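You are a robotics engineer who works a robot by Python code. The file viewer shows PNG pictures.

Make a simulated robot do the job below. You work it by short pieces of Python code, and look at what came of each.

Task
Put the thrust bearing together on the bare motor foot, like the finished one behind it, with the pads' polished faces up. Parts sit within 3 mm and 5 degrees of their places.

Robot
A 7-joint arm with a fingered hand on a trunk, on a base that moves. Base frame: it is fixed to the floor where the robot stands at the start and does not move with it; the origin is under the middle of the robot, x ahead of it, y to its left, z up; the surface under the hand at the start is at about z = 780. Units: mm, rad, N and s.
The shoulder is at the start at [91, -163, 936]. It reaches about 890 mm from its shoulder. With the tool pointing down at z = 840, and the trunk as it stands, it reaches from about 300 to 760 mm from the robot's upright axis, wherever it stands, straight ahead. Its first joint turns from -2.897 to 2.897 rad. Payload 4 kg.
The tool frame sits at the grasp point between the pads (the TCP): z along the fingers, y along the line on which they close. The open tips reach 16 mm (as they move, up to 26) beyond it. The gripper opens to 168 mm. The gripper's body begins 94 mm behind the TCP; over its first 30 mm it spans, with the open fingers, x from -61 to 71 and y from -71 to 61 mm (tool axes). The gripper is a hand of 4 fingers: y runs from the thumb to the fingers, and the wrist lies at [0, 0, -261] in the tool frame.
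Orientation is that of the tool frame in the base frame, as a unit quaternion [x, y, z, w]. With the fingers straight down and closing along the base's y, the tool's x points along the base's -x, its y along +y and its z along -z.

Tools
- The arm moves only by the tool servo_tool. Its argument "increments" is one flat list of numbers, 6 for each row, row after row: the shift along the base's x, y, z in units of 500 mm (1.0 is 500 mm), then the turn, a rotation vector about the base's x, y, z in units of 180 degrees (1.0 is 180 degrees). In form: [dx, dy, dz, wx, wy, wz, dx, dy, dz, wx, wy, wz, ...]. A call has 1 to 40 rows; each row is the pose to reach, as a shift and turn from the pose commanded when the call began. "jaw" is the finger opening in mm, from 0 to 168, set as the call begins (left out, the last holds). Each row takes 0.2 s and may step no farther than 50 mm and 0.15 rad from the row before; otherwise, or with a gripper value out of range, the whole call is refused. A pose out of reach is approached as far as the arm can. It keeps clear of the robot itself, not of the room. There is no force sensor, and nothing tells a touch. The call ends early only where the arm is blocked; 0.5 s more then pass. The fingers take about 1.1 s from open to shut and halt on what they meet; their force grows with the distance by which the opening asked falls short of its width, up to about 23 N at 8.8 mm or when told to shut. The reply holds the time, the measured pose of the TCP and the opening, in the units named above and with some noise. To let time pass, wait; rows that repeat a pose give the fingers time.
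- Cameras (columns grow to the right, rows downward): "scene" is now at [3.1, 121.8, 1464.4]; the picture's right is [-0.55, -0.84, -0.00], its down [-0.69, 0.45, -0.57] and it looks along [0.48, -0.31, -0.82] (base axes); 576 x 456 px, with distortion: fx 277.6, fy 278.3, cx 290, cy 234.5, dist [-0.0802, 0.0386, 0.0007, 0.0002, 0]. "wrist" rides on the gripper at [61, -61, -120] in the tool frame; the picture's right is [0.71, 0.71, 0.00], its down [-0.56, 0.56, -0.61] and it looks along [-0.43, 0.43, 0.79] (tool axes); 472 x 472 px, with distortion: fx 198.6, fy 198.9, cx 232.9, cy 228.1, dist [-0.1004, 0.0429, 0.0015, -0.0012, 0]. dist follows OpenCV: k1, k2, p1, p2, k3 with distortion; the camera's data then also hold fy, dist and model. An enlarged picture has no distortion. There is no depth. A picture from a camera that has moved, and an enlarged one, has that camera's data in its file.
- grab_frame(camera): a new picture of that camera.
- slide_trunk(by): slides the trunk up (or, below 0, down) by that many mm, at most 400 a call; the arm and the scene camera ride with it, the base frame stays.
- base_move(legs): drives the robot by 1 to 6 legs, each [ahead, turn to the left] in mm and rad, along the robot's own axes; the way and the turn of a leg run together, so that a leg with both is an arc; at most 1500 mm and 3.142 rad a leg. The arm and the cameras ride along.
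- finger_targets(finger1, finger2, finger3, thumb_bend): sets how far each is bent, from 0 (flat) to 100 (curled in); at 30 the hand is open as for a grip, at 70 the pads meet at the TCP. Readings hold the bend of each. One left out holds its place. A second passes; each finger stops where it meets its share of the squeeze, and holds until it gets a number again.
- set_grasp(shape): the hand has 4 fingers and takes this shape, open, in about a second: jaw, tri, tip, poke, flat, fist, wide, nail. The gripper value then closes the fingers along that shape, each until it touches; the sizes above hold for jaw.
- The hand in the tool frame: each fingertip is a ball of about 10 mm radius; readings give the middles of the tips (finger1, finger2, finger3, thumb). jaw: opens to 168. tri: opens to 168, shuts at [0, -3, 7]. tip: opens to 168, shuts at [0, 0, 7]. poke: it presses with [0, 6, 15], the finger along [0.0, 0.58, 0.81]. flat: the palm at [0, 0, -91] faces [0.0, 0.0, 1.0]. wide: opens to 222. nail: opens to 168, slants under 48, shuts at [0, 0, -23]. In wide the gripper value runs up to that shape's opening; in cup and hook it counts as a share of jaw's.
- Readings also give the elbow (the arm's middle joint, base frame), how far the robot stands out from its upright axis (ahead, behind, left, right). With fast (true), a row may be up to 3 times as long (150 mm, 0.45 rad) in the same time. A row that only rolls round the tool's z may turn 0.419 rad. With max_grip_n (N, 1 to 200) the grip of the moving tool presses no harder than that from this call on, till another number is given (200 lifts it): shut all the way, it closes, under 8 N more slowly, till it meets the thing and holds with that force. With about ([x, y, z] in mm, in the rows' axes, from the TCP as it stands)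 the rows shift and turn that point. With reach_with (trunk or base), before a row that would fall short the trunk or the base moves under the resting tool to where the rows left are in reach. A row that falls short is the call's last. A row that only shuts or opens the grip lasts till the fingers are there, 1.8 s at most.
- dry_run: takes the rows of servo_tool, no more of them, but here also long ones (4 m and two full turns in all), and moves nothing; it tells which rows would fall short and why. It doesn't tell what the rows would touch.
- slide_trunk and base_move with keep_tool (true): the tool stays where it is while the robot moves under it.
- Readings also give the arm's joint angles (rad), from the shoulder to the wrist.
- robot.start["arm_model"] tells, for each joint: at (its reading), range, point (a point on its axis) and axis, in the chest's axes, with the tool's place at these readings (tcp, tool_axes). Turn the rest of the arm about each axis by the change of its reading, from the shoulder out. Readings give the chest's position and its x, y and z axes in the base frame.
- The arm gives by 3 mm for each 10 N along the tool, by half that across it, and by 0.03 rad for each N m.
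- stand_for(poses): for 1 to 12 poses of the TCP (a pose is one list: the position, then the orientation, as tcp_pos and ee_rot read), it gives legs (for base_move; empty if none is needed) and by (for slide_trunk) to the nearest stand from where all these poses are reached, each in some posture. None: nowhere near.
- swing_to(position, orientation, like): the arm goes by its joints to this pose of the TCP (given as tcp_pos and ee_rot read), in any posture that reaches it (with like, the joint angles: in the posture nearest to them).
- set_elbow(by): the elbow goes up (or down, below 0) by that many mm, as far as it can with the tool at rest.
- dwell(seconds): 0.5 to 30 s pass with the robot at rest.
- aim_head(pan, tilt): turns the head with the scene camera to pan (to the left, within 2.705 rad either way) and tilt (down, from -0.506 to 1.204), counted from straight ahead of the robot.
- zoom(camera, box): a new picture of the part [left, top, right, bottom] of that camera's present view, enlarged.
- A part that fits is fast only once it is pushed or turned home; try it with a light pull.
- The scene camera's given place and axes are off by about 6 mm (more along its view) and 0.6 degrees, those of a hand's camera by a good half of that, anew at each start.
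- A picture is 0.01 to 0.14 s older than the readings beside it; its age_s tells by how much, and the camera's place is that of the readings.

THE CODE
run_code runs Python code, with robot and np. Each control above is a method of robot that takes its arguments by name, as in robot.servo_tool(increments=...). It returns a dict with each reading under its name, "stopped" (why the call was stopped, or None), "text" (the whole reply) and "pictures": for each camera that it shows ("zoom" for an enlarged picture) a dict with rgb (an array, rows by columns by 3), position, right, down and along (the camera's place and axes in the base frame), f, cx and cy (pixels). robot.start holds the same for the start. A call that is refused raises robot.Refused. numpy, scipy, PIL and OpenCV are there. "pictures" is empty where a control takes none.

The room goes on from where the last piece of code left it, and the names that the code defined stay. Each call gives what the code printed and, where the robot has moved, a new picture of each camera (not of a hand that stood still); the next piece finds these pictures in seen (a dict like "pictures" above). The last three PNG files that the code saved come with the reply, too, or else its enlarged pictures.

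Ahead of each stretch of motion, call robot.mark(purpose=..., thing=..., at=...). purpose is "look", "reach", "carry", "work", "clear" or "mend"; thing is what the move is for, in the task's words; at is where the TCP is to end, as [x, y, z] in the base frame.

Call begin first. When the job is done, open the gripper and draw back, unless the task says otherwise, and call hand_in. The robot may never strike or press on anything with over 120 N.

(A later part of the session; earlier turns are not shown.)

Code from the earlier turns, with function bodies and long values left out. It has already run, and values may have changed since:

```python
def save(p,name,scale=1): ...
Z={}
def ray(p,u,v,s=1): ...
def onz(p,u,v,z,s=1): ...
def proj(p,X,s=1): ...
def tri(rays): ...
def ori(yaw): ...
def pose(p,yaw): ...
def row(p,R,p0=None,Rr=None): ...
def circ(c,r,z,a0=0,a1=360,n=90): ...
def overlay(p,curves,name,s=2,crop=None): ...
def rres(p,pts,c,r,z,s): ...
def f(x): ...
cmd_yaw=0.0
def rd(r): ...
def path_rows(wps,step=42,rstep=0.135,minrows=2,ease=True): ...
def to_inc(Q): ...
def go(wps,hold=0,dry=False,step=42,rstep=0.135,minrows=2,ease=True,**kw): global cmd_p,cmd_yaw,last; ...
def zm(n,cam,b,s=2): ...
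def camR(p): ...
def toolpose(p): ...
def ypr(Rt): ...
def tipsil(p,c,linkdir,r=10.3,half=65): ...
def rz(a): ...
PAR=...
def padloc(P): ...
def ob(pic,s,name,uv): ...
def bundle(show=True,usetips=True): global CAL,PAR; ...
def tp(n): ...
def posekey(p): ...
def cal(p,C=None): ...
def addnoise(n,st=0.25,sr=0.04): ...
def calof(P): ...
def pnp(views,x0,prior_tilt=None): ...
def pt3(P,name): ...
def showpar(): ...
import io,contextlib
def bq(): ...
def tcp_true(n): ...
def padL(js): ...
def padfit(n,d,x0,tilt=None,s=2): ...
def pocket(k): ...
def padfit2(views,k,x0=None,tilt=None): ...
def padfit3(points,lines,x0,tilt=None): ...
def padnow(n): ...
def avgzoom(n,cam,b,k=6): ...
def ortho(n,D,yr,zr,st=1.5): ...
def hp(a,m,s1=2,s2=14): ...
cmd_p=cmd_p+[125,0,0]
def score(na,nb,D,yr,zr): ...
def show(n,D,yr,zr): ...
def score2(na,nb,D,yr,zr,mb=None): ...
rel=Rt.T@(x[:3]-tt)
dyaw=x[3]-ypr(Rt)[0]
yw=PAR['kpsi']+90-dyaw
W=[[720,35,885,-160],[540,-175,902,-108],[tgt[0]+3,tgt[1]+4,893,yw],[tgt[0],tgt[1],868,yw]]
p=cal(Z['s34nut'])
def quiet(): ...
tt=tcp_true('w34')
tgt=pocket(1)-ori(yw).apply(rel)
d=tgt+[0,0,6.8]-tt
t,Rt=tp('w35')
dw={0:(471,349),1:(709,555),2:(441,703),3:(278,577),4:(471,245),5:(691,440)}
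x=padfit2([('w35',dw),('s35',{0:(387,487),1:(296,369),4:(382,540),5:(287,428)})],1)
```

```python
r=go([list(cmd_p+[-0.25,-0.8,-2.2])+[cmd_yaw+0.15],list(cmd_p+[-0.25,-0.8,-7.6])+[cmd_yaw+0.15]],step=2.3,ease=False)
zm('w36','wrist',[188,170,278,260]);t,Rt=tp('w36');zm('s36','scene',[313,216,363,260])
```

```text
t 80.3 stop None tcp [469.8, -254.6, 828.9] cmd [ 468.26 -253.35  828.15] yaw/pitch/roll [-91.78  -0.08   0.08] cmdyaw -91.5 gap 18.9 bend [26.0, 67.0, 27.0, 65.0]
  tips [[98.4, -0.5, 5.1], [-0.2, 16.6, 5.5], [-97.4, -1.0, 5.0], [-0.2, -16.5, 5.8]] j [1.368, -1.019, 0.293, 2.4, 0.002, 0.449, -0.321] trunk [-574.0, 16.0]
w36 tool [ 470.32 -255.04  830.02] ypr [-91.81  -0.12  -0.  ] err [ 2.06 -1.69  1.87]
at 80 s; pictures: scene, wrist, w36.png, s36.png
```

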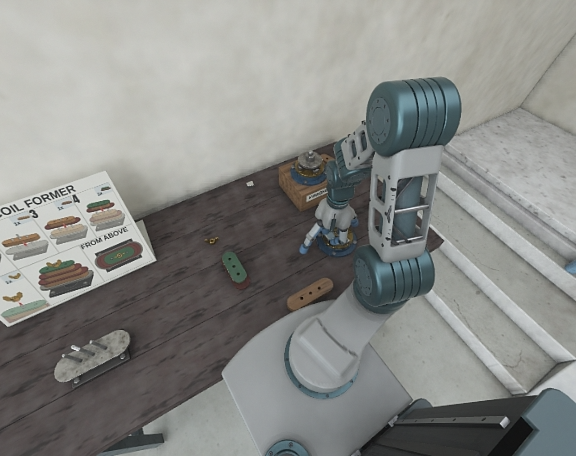

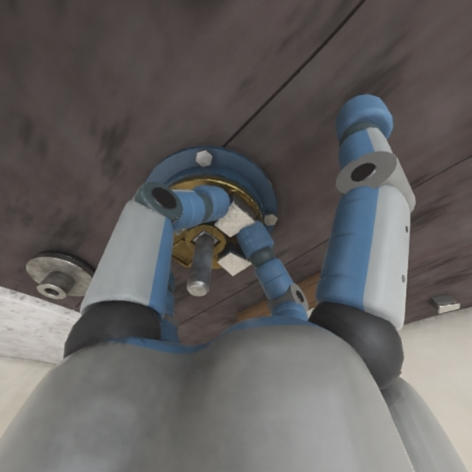

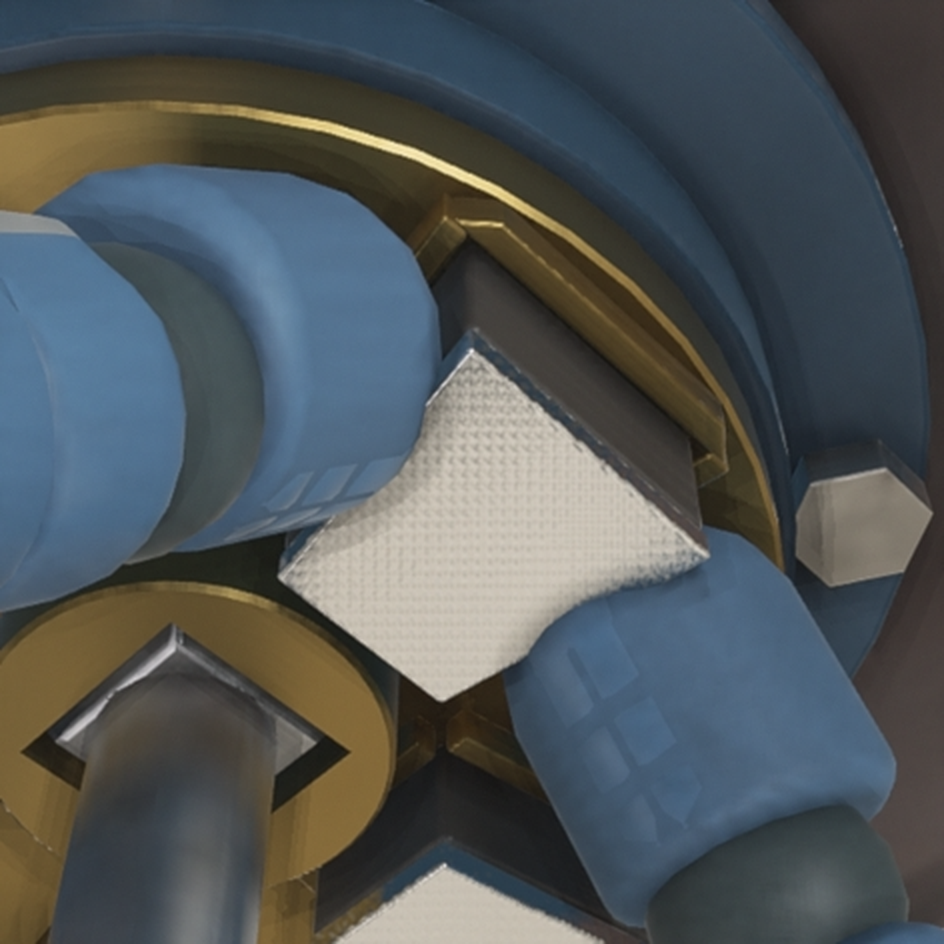

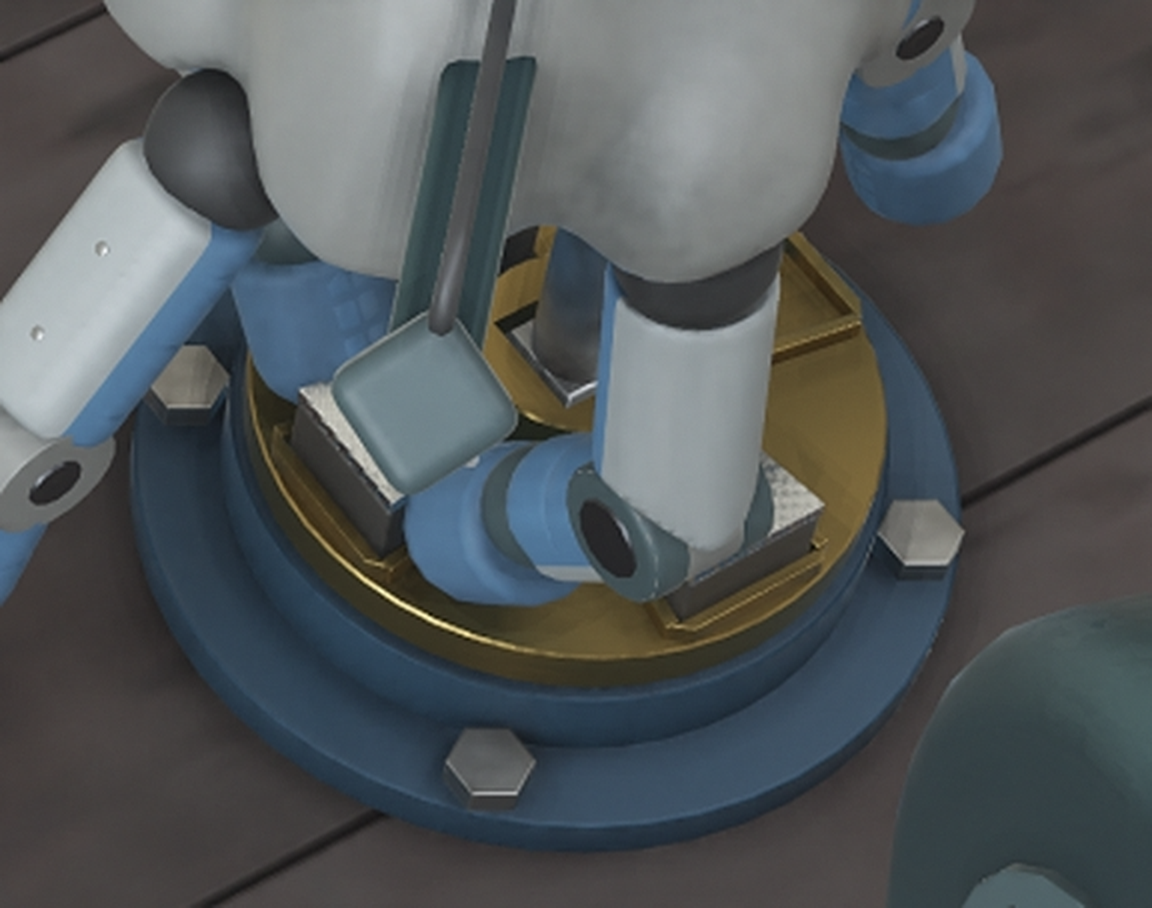

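```python
for nm,uv in [(('kp',1,1),(469,235)),(('kp',1,-1),(710,458)),(('khole',3),(174,623)),(('khole',0),(351,752)),(('khole',2),(21,751)),(('bolt',0),(862,526))]: ob('w36',2,nm,uv)
addnoise('w36',1.2,0.08);quiet()
x=padfit2([('w36',dw)],1);print(tcp_true('w36'))
```

```text
pad [ 470.13 -256.07  810.93   87.9     0.12    0.  ] maxres 0.89 sd [0.35 0.32 0.61 0.36 0.57 0.57] 
 pad - pocket [ 0.9  -1.18 -0.06] dyaw -0.22
[ 469.33 -254.67  829.19]
at 80 s; pictures: none, as the robot has not moved
```

```python
robot.mark(purpose='clear',thing='pad (far left)',at=[469,-253,900])
r=go([list(cmd_p)+[cmd_yaw]],minrows=1,jaw=32)
r=go([[468.3,-253.3,900,-91.5]],step=35)
zm('w37','wrist',[153,115,293,255]);t,Rt=tp('w37')
W=[[555,-135,912,-95],[715,-100,908,-100],[822,-135,890,-104],[837,-162,858,-104.2]]
go(W,dry=True)
```

```text
t 81.7 stop None tcp [469.7, -254.5, 829.2] cmd [ 468.26 -253.35  828.15] yaw/pitch/roll [-91.78  -0.08   0.08] cmdyaw -91.5 gap 32.6 bend [6.0, 63.0, 5.0, 62.0]
  tips [[122.8, 0.0, -12.3], [0.9, 25.3, 7.1], [-123.0, -1.0, -11.8], [-0.1, -24.9, 6.1]] j [1.368, -1.019, 0.293, 2.4, 0.002, 0.449, -0.321] trunk [-574.0, 16.0]
t 83.1 stop None tcp [469.4, -254.0, 902.6] cmd [ 468.3 -253.3  900. ] yaw/pitch/roll [-91.78  -0.08   0.08] cmdyaw -91.5 gap 32.6 bend [4.0, 63.0, 5.0, 62.0]
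  tips [[123.1, -0.1, -13.0], [0.9, 25.3, 7.1], [-124.3, 0.2, -12.0], [-0.1, -24.9, 6.1]] j [1.361, -1.014, 0.045, 2.367, 0.002, 0.728, -0.321] trunk [-574.0, 16.0]
w37 tool [ 470.35 -253.12  900.52] ypr [-91.79  -0.12  -0.01] err [2.05 0.18 0.52]
14 every row is in reach
fingertips at the last pose, as now bent (base frame): [[869.0, -44.0, 872.0], [863.0, -170.0, 853.0], [808.0, -284.0, 872.0], [814.0, -158.0, 854.0]]
at 83 s; pictures: scene, wrist, w37.png
```

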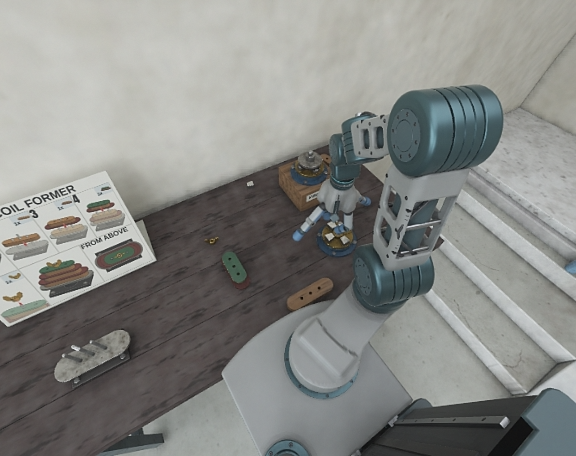

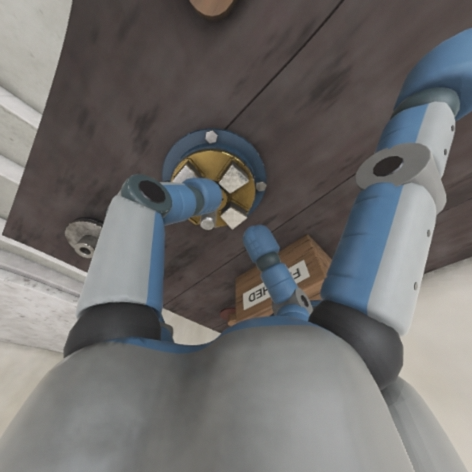

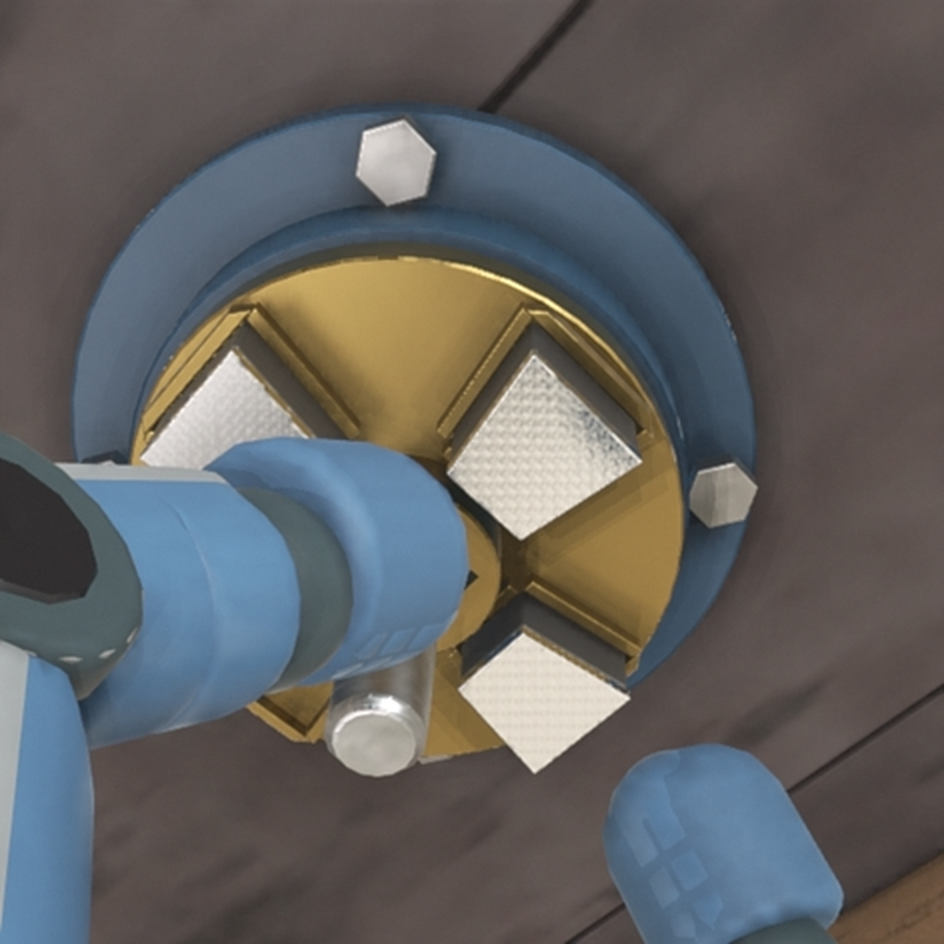

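```python
robot.mark(purpose='reach',thing='pad (far, by the wall)',at=[840,-163,799])
r=go(W,step=40,jaw=35)
zm('w38','wrist',[183,135,283,235]);t,Rt=tp('w38');zm('s38','scene',[225,130,325,215])
```

```text
t 86.3 stop None tcp [837.5, -164.1, 859.4] cmd [ 837. -162.  858.] yaw/pitch/roll [-104.38    0.      0.  ] cmdyaw -104.2 gap 36.2 bend [4.0, 62.0, 5.0, 61.0]
  tips [[123.1, -0.1, -13.0], [0.3, 27.6, 6.6], [-124.3, 0.2, -12.0], [0.7, -26.3, 5.9]] j [0.552, -0.405, 1.002, 0.988, 0.0, 1.152, 0.101] trunk [-574.0, 16.0]
w38 tool [ 836.76 -163.37  857.17] ypr [-104.31    0.06   -0.15] err [-0.24 -1.37 -0.83]
at 86 s; pictures: scene, wrist, w38.png, s38.png
```

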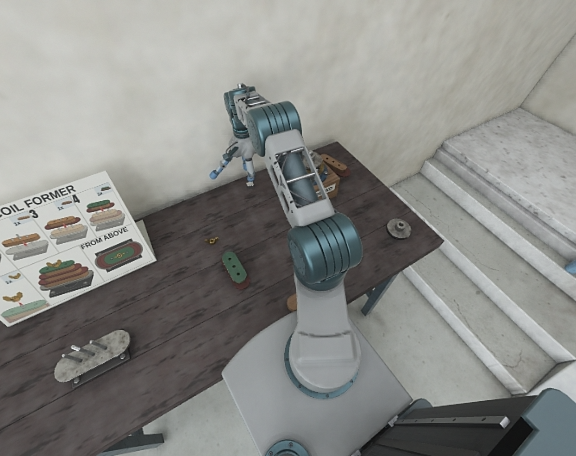

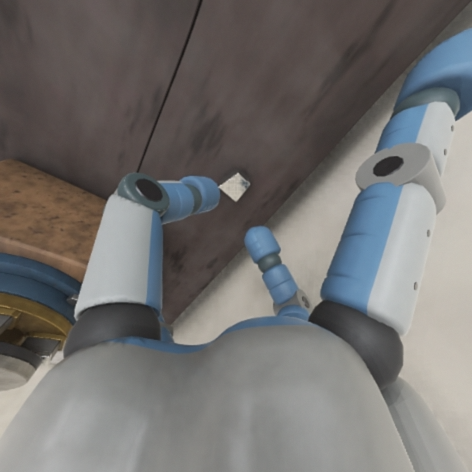

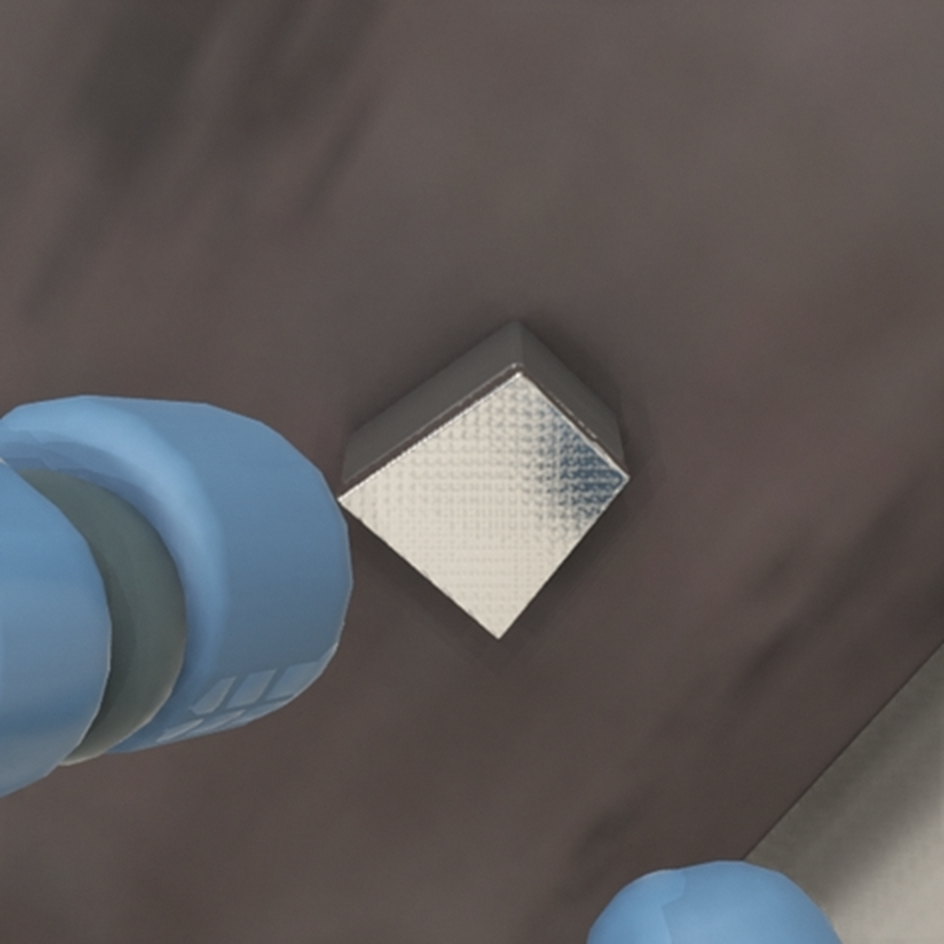

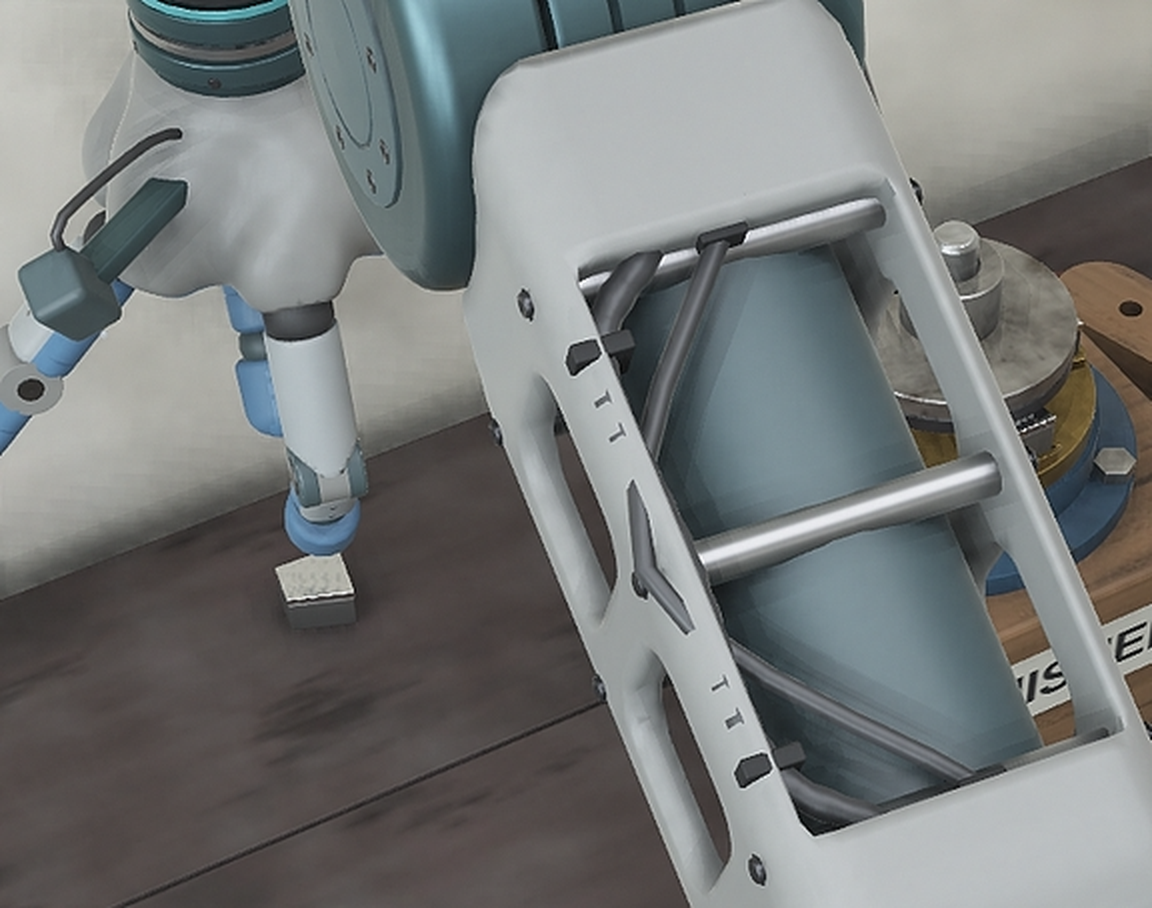

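```python
d38={0:(499,639),1:(337,498),2:(520,373),3:(630,478),6:(518,319),7:(617,413),5:(347,434)}
x=padfit('w38',d38,[840,-163,781,-104,0,0],0.3)
p=cal(Z['w38']);P=np.array([onz(p,*d38[j],PAR['zt']+PAR['pH'],2) for j in range(4)]);print(P.mean(0),PAR['p2x'],PAR['p2y'])
tt=tcp_true('w38');tgt=np.r_[(P.mean(0)[:2]*2+x[:2])/3,820];d=tgt-tt;print(d)
tip3=tgt[:2]+124*np.array([np.cos(np.radians(x[3])),np.sin(np.radians(x[3]))]);print('spread tip',tip3)
if tip3[0]>805:
    r=go([list(cmd_p+d*[1,1,0.35])+[x[3]],list(cmd_p+d)+[x[3]]],step=12)
    zm('w39','wrist',[183,160,283,260]);t,Rt=tp('w39')
```

```text
pad [ 839.48 -163.79  778.29 -104.05    0.19   -0.25] maxres 2.8 sd [0.24 0.36 0.9  0.31 0.27 0.27] 
 rel world [  2.72  -0.42 -78.88] rel tool [ 0.18  2.95 78.88]
[ 839.   -162.99  795.85] 839.588469496646 -163.31076276669089
[  2.4    0.12 -37.17]
spread tip [ 809.05 -283.54]
t 87.9 stop None tcp [840.8, -163.9, 822.3] cmd [ 839.4  -161.88  820.83] yaw/pitch/roll [-104.38    0.02    0.16] cmdyaw -104.05 gap 36.2 bend [4.0, 62.0, 5.0, 61.0]
  tips [[123.1, -0.1, -13.0], [0.3, 27.6, 6.6], [-124.3, 0.2, -12.0], [0.7, -26.3, 5.9]] j [0.564, -0.421, 1.082, 0.963, 0.002, 1.094, 0.105] trunk [-574.0, 16.0]
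w39 tool [ 839.78 -162.6   822.12] ypr [-104.43    0.03   -0.05] err [ 0.38 -0.72  1.29]
at 88 s; pictures: scene, wrist, w39.png
```

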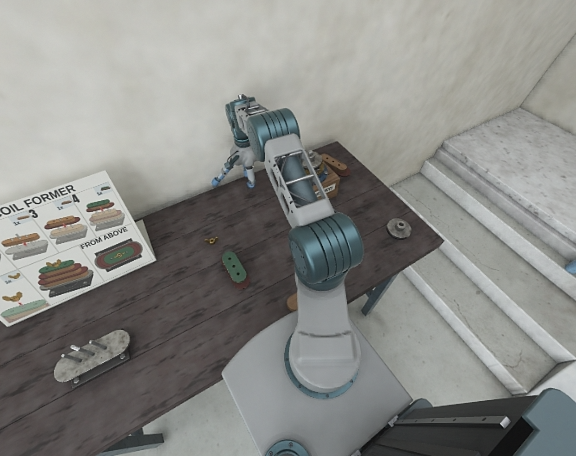

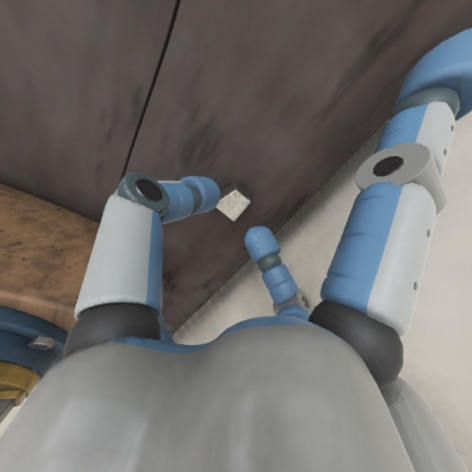

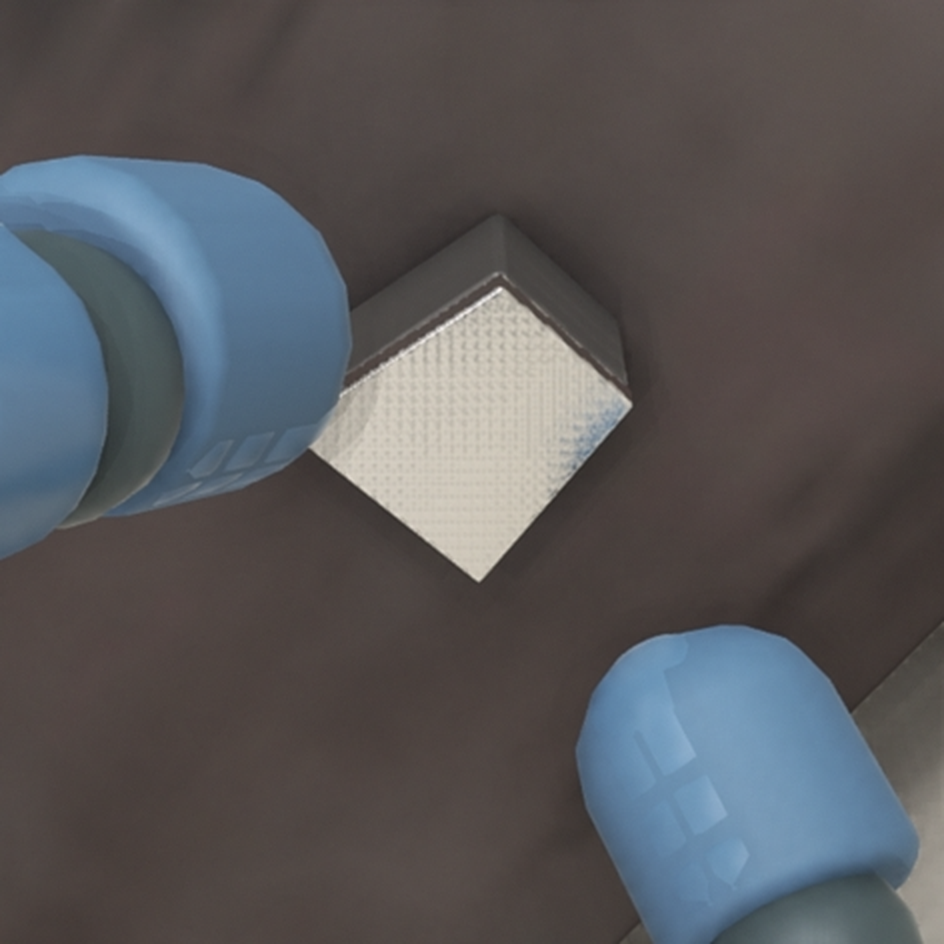

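```python
d39={0:(479,583),2:(502,287),3:(633,404),6:(499,212),7:(618,324)}
x=padfit3([('w39',j,uv) for j,uv in d39.items()],[('w39',(0,1),(315,451)),('w39',(1,2),(345,395))],[840,-163,781,-104,0,0],0.3)
tt=tcp_true('w39');print(x[:3]-tt)
p=cal(Z['w39']);c=(onz(p,479,583,795.9,2)+onz(p,502,287,795.9,2))/2-np.r_[rz(x[3])@[0,(PAR['pb']-PAR['pa'])/2],0];print(c)
tgt=np.r_[(c[:2]+x[:2])/2,(x[2]+780.8)/2+18.7];d=tgt-tt;print(d)
r=go([list(cmd_p+d)+[cmd_yaw+0.2]],step=8)
zm('w40','wrist',[183,170,283,270]);t,Rt=tp('w40')
```

```text
pad [ 840.09 -163.77  779.45 -103.84   -0.29   -0.27] res [ 0.6 -1.2 -0.5  0.4 -0.1  0.5 -0.8  0.5  2.   0.7  0.4  1.5 -1.  -0.9] sd [0.2  0.29 0.58 0.26 0.25 0.25]
[  0.31  -1.17 -42.66]
[ 839.77 -163.08  795.9 ]
[  0.15  -0.83 -23.29]
t 89.2 stop None tcp [841.9, -163.5, 799.9] cmd [ 839.55 -162.71  797.54] yaw/pitch/roll [-103.9    0.     0. ] cmdyaw -103.85 gap 36.2 bend [4.0, 62.0, 5.0, 61.0]
  tips [[123.1, -0.1, -13.0], [0.3, 27.6, 6.6], [-124.3, 0.2, -12.0], [0.7, -26.3, 5.9]] j [0.553, -0.407, 1.133, 0.949, 0.002, 1.059, 0.093] trunk [-574.0, 16.0]
w40 tool [ 840.44 -162.14  798.41] ypr [-103.76   -0.01   -0.09] err [0.89 0.57 0.87]
at 89 s; pictures: scene, wrist, w40.png
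```

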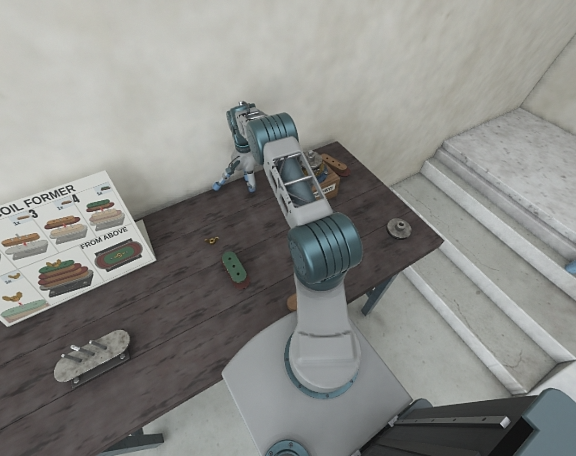

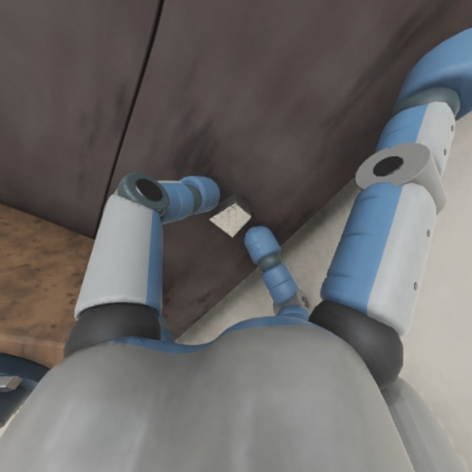

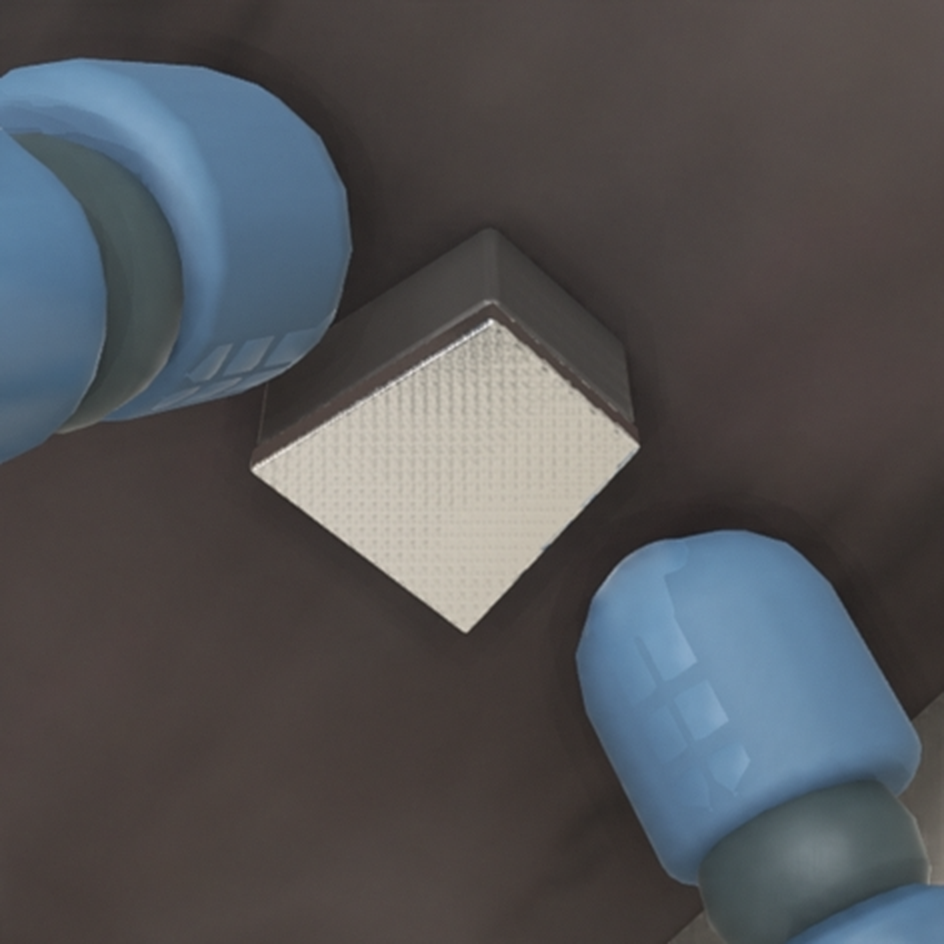

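```python
x=padfit('w40',{0:(466,633),1:(251,467),2:(493,321),3:(640,446),6:(491,227),7:(624,347)},[840,-163,781,-104,0,0],0.3)
tt=tcp_true('w40');t,Rt=toolpose(Z['w40']);rel=Rt.T@(x[:3]-tt)
if abs(rel[0])<2.8 and abs(rel[1])<2 and 17.2<rel[2]<20.2:
    r=go([list(cmd_p)+[cmd_yaw]],minrows=1,jaw=0)
    robot.mark(purpose='carry',thing='pad (far, by the wall)',at=[467,-321,829])
    r=go([list(cmd_p+[0,0,25])+[cmd_yaw],list(cmd_p+[1,8,70])+[cmd_yaw]],step=22)
    zm('w41','wrist',[183,170,283,270]);t,Rt=tp('w41')
```

```text
pad [ 839.56 -163.44  777.98 -103.92   -0.1    -0.04] maxres 1.06 sd [0.24 0.36 0.62 0.32 0.27 0.27] 
 rel world [ -0.88  -1.3  -20.43] rel tool [-1.47 -0.51 20.43]
at 89 s; pictures: none, as the robot has not moved
```

```python
r=go([list(cmd_p+[-0.2,-0.7,-1.0])+[cmd_yaw]],minrows=1)
r=go([list(cmd_p)+[cmd_yaw]],minrows=1,jaw=0)
robot.mark(purpose='carry',thing='pad (far, by the wall)',at=[467,-321,829])
r=go([list(cmd_p+[0,0,25])+[cmd_yaw],list(cmd_p+[1,8,70])+[cmd_yaw]],step=22)
zm('w41','wrist',[183,170,283,270]);t,Rt=tp('w41')
```

```text
t 89.6 stop None tcp [839.9, -165.2, 798.6] cmd [ 839.35 -163.41  796.54] yaw/pitch/roll [-103.97    0.      0.  ] cmdyaw -103.85 gap 36.2 bend [4.0, 62.0, 5.0, 61.0]
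  tips [[123.1, -0.1, -13.0], [0.3, 27.6, 6.6], [-124.3, 0.2, -12.0], [0.7, -26.3, 5.9]] j [0.555, -0.408, 1.134, 0.953, 0.002, 1.056, 0.093] trunk [-574.0, 16.0]
t 91.4 stop None tcp [839.9, -165.1, 798.4] cmd [ 839.35 -163.41  796.54] yaw/pitch/roll [-103.81   -0.16    0.02] cmdyaw -103.85 gap 19.9 bend [16.0, 67.0, 17.0, 65.0]
  tips [[111.3, 0.0, -1.1], [0.0, 16.6, 5.8], [-110.4, 0.5, -3.3], [-0.3, -17.8, 6.4]] j [0.555, -0.408, 1.134, 0.953, 0.002, 1.054, 0.093] trunk [-574.0, 16.0]
t 93.1 stop None tcp [841.6, -156.5, 870.8] cmd [ 840.35 -155.41  866.54] yaw/pitch/roll [-103.97   -0.09   -0.07] cmdyaw -103.85 gap 19.9 bend [26.0, 67.0, 27.0, 65.0]
  tips [[98.3, -0.1, 4.2], [0.0, 16.6, 5.8], [-97.7, 0.0, 5.0], [-0.3, -17.8, 6.4]] j [0.538, -0.401, 0.993, 0.963, 0.002, 1.185, 0.101] trunk [-574.0, 16.0]
w41 tool [ 841.67 -155.09  868.12] ypr [-103.8    -0.06   -0.04] err [1.32 0.32 1.58]
at 93 s; pictures: scene, wrist, w41.png
```

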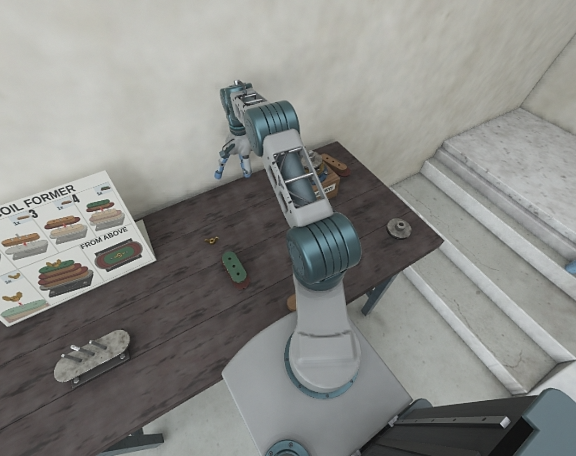

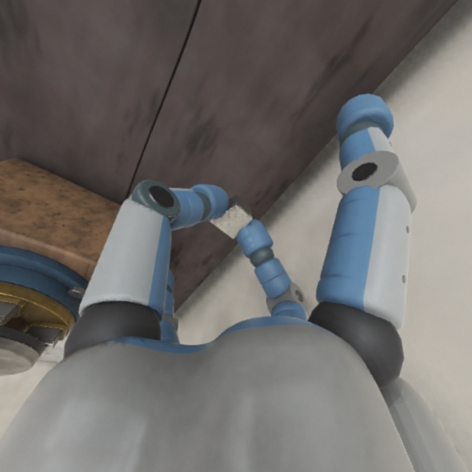

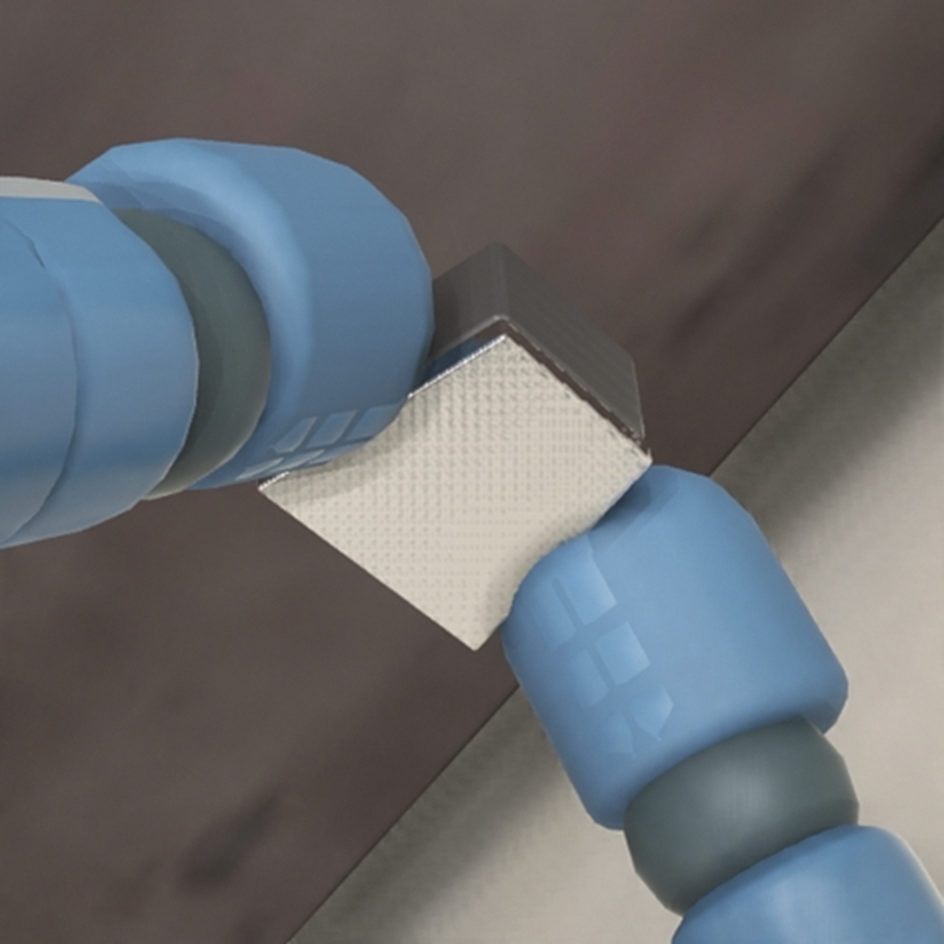

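```python
x=padfit('w41',{0:(476,652),1:(258,488),2:(505,336),3:(652,461),6:(498,241),7:(632,358)},[840,-155,850,-104,0,0])
tt=tcp_true('w41');t,Rt=toolpose(Z['w41']);rel=Rt.T@(x[:3]-tt);dyaw=x[3]-ypr(Rt)[0]
yw=PAR['kpsi']-90-dyaw;tgt=pocket(3)-ori(yw).apply(rel);print(tgt,yw)
W=[[825,-125,897,-103],[715,-108,910,-100],[545,-170,912,-95],[tgt[0]+2,tgt[1]+12,905,yw],[tgt[0]-0.7,tgt[1],868,yw]]
Q=go(W,dry=True,step=40);print(Q[-7:])
r=go(W,step=40)
zm('w42','wrist',[163,110,323,270]);t,Rt=tp('w42')
```

```text
pad [ 841.07 -155.99  850.45 -104.02   -1.43   -1.1 ] maxres 1.23 sd [0.28 0.38 0.62 0.38 0.58 0.57] 
 rel world [ -0.6   -0.91 -17.67] rel tool [-1.   -0.35 17.67]
[ 467.45 -319.55  828.65] -91.66408617164342
16 every row is in reach
fingertips at the last pose, as now bent (base frame): [[471.0, -223.0, 865.0], [485.0, -322.0, 864.0], [465.0, -419.0, 865.0], [450.0, -321.0, 864.0]]
[[ 541.39 -173.08  911.99  -94.86]
 [ 517.56 -203.23  911.6   -93.84]
 [ 498.69 -236.81  910.68  -92.95]
 [ 482.55 -271.75  909.01  -92.18]
 [ 469.42 -307.69  904.96  -91.66]
 [ 467.01 -317.22  880.5   -91.66]
 [ 466.75 -319.55  868.    -91.66]]
t 96.8 stop None tcp [467.6, -321.1, 870.9] cmd [ 466.75 -319.55  868.  ] yaw/pitch/roll [-91.62  -0.33  -0.16] cmdyaw -91.66 gap 19.9 bend [26.0, 67.0, 27.0, 65.0]
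  tips [[98.3, -0.1, 4.2], [0.0, 16.6, 5.8], [-97.7, 0.0, 5.0], [0.2, -18.3, 4.4]] j [1.414, -0.871, 0.25, 2.243, 0.007, 0.649, -0.518] trunk [-574.0, 16.0]
w42 tool [ 466.57 -320.34  870.31] ypr [-91.85  -0.2   -0.29] err [-0.18 -0.79  2.31]
at 97 s; pictures: scene, wrist, w42.png
```

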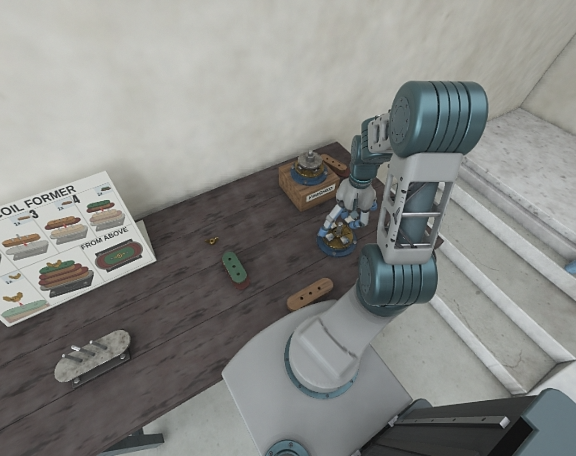

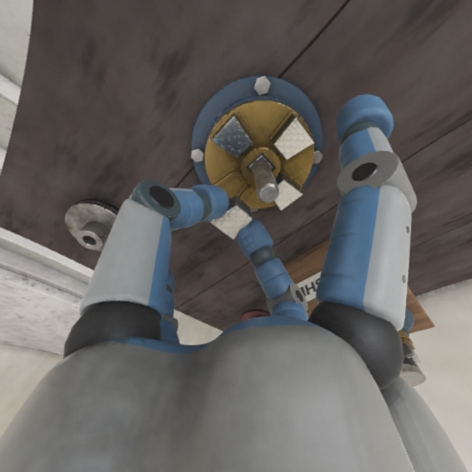

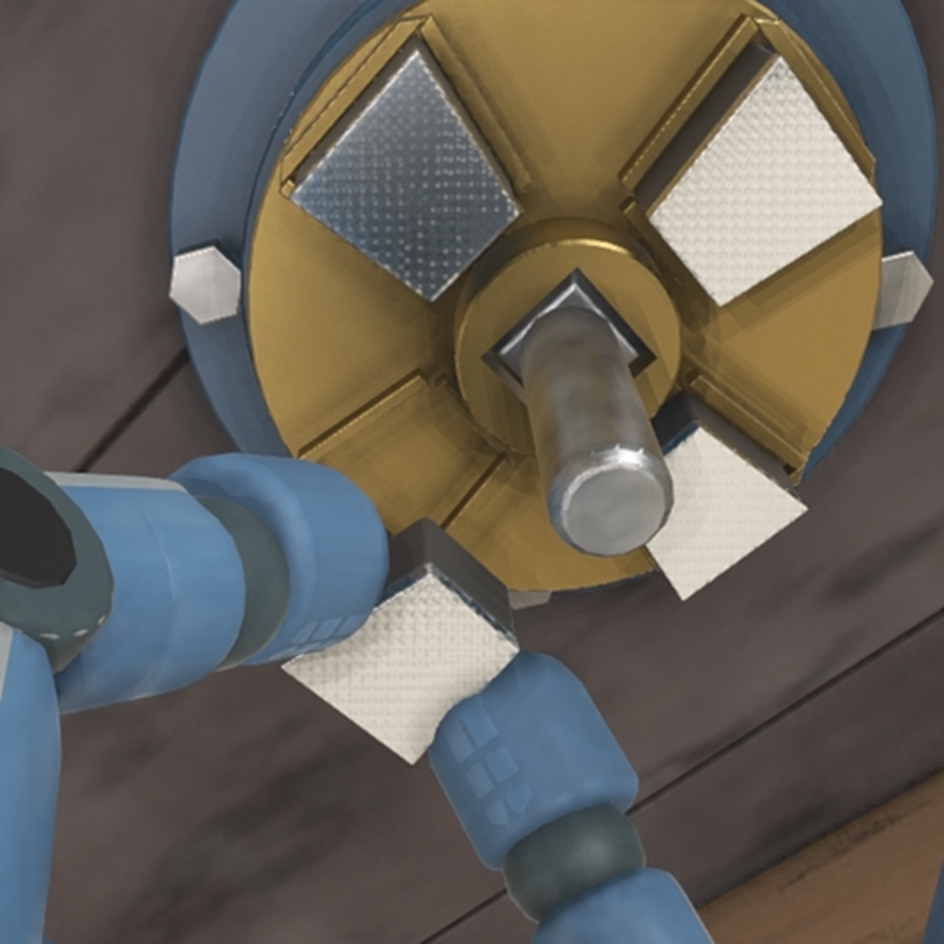

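```python
for nm,uv in [(('khole',3),(575,268)),(('khole',0),(656,357)),(('khole',2),(482,356)),(('post',),(612,508)),(('bolt',2),(206,285))]: ob('w42',2,nm,uv)
addnoise('w42',1.2,0.08);quiet()
tt=tcp_true('w42');tgt=pocket(3)-ori(yw).apply(rel);d=tgt+[0,0,6.5]-tt;print(tt,d)
r=go([list(cmd_p+d)+[yw+0.15]],step=12)
zm('w43','wrist',[195,160,295,260]);t,Rt=tp('w43');zm('s43','scene',[316,214,366,258])
```

```text
[ 467.91 -321.2   870.96] [ -0.45   1.69 -35.78]
t 98.3 stop None tcp [467.3, -319.3, 834.8] cmd [ 466.3  -317.87  832.22] yaw/pitch/roll [-91.62  -0.33  -0.16] cmdyaw -91.51 gap 19.9 bend [26.0, 67.0, 27.0, 65.0]
  tips [[98.3, -0.1, 4.2], [0.0, 16.6, 5.8], [-97.7, 0.0, 5.0], [0.2, -18.3, 4.4]] j [1.454, -0.932, 0.372, 2.239, 0.007, 0.532, -0.497] trunk [-574.0, 16.0]
w43 tool [ 467.18 -318.17  833.87] ypr [-91.64  -0.22  -0.26] err [ 0.88 -0.3   1.65]
at 98 s; pictures: scene, wrist, w43.png, s43.png
```

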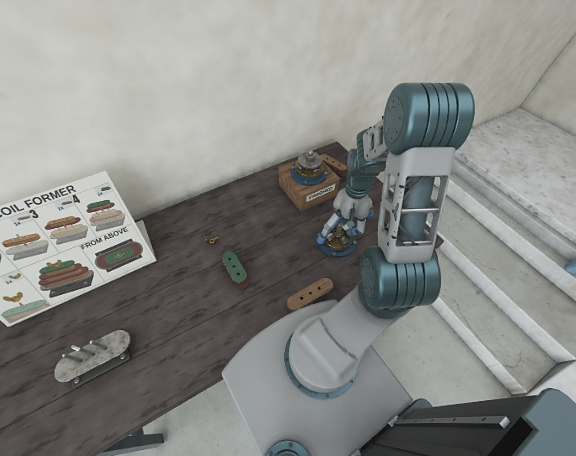

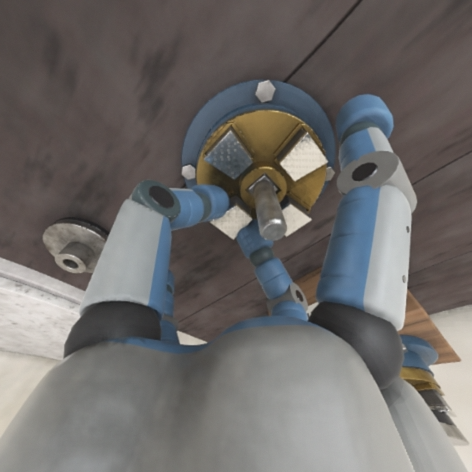

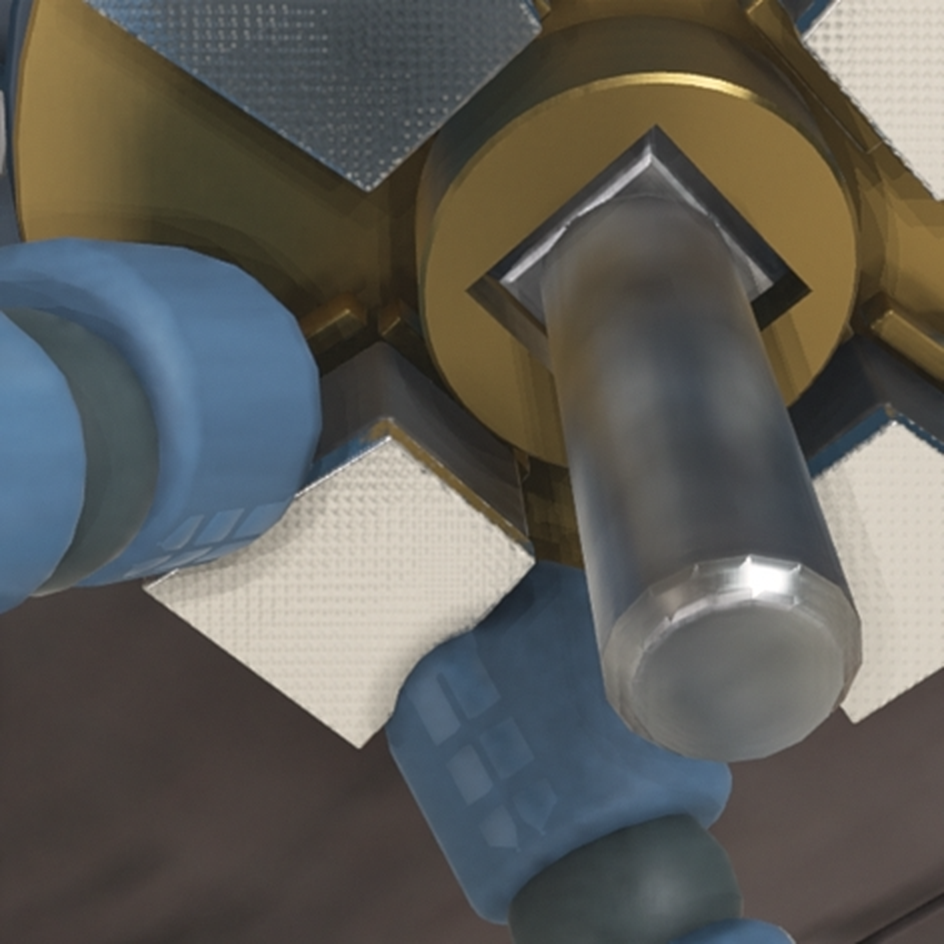

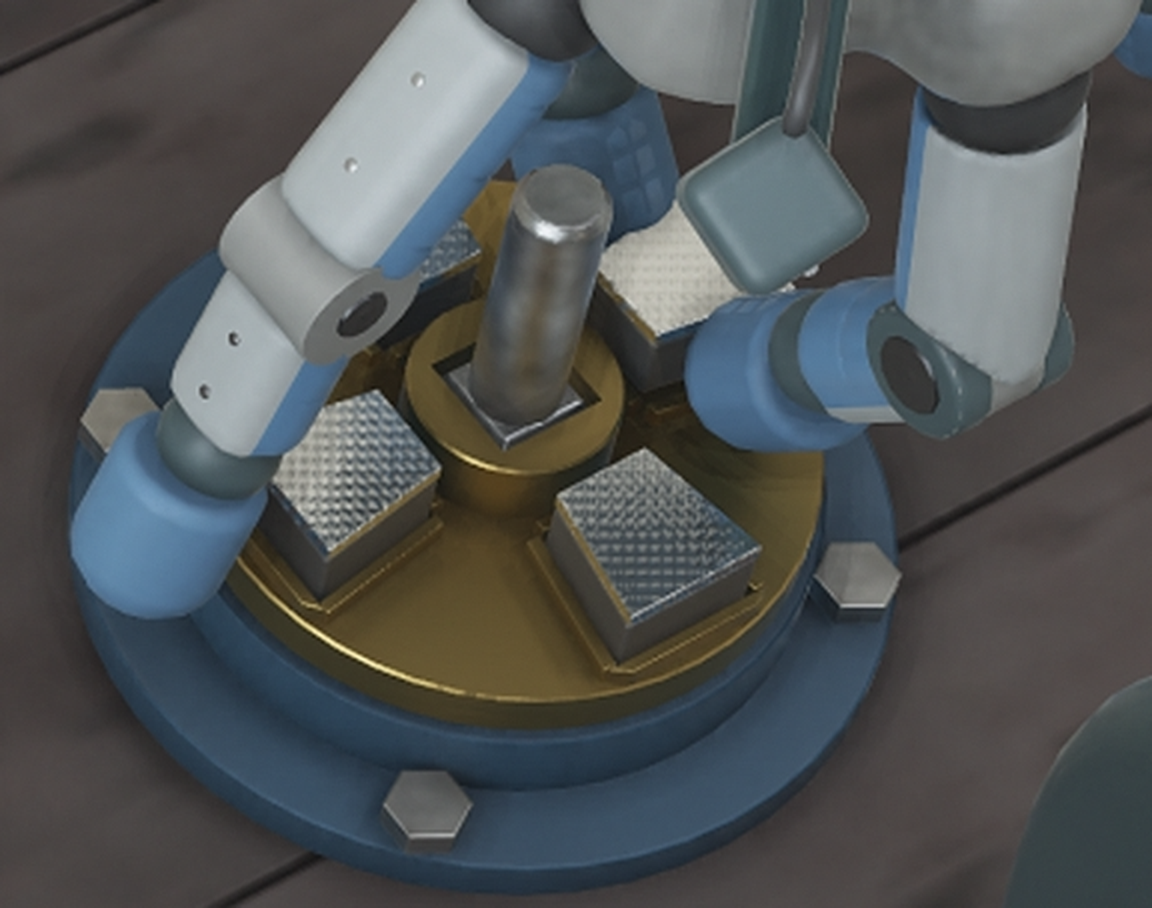

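```python
zm('w43b','wrist',[175,72,335,232])
for nm,uv in [(('khole',3),(655,124)),(('khole',0),(811,291)),(('khole',2),(466,291)),(('post',),(738,680))]: ob('w43',2,nm,uv)
addnoise('w43',1.2,0.08);quiet()
dw={0:(360,749),1:(143,587),2:(389,437),3:(535,561),6:(383,341),7:(515,458)}
x=padfit2([('w43',dw)],3);print(tcp_true('w43'))
```

```text
pad [ 467.35 -319.27  816.81  268.01   -1.32   -1.45] maxres 1.0 sd [0.34 0.33 0.62 0.38 0.58 0.57] 
 pad - pocket [0.3  1.23 5.79] dyaw -0.1
[ 467.65 -318.01  834.42]
at 98 s; pictures: w43b.png
```

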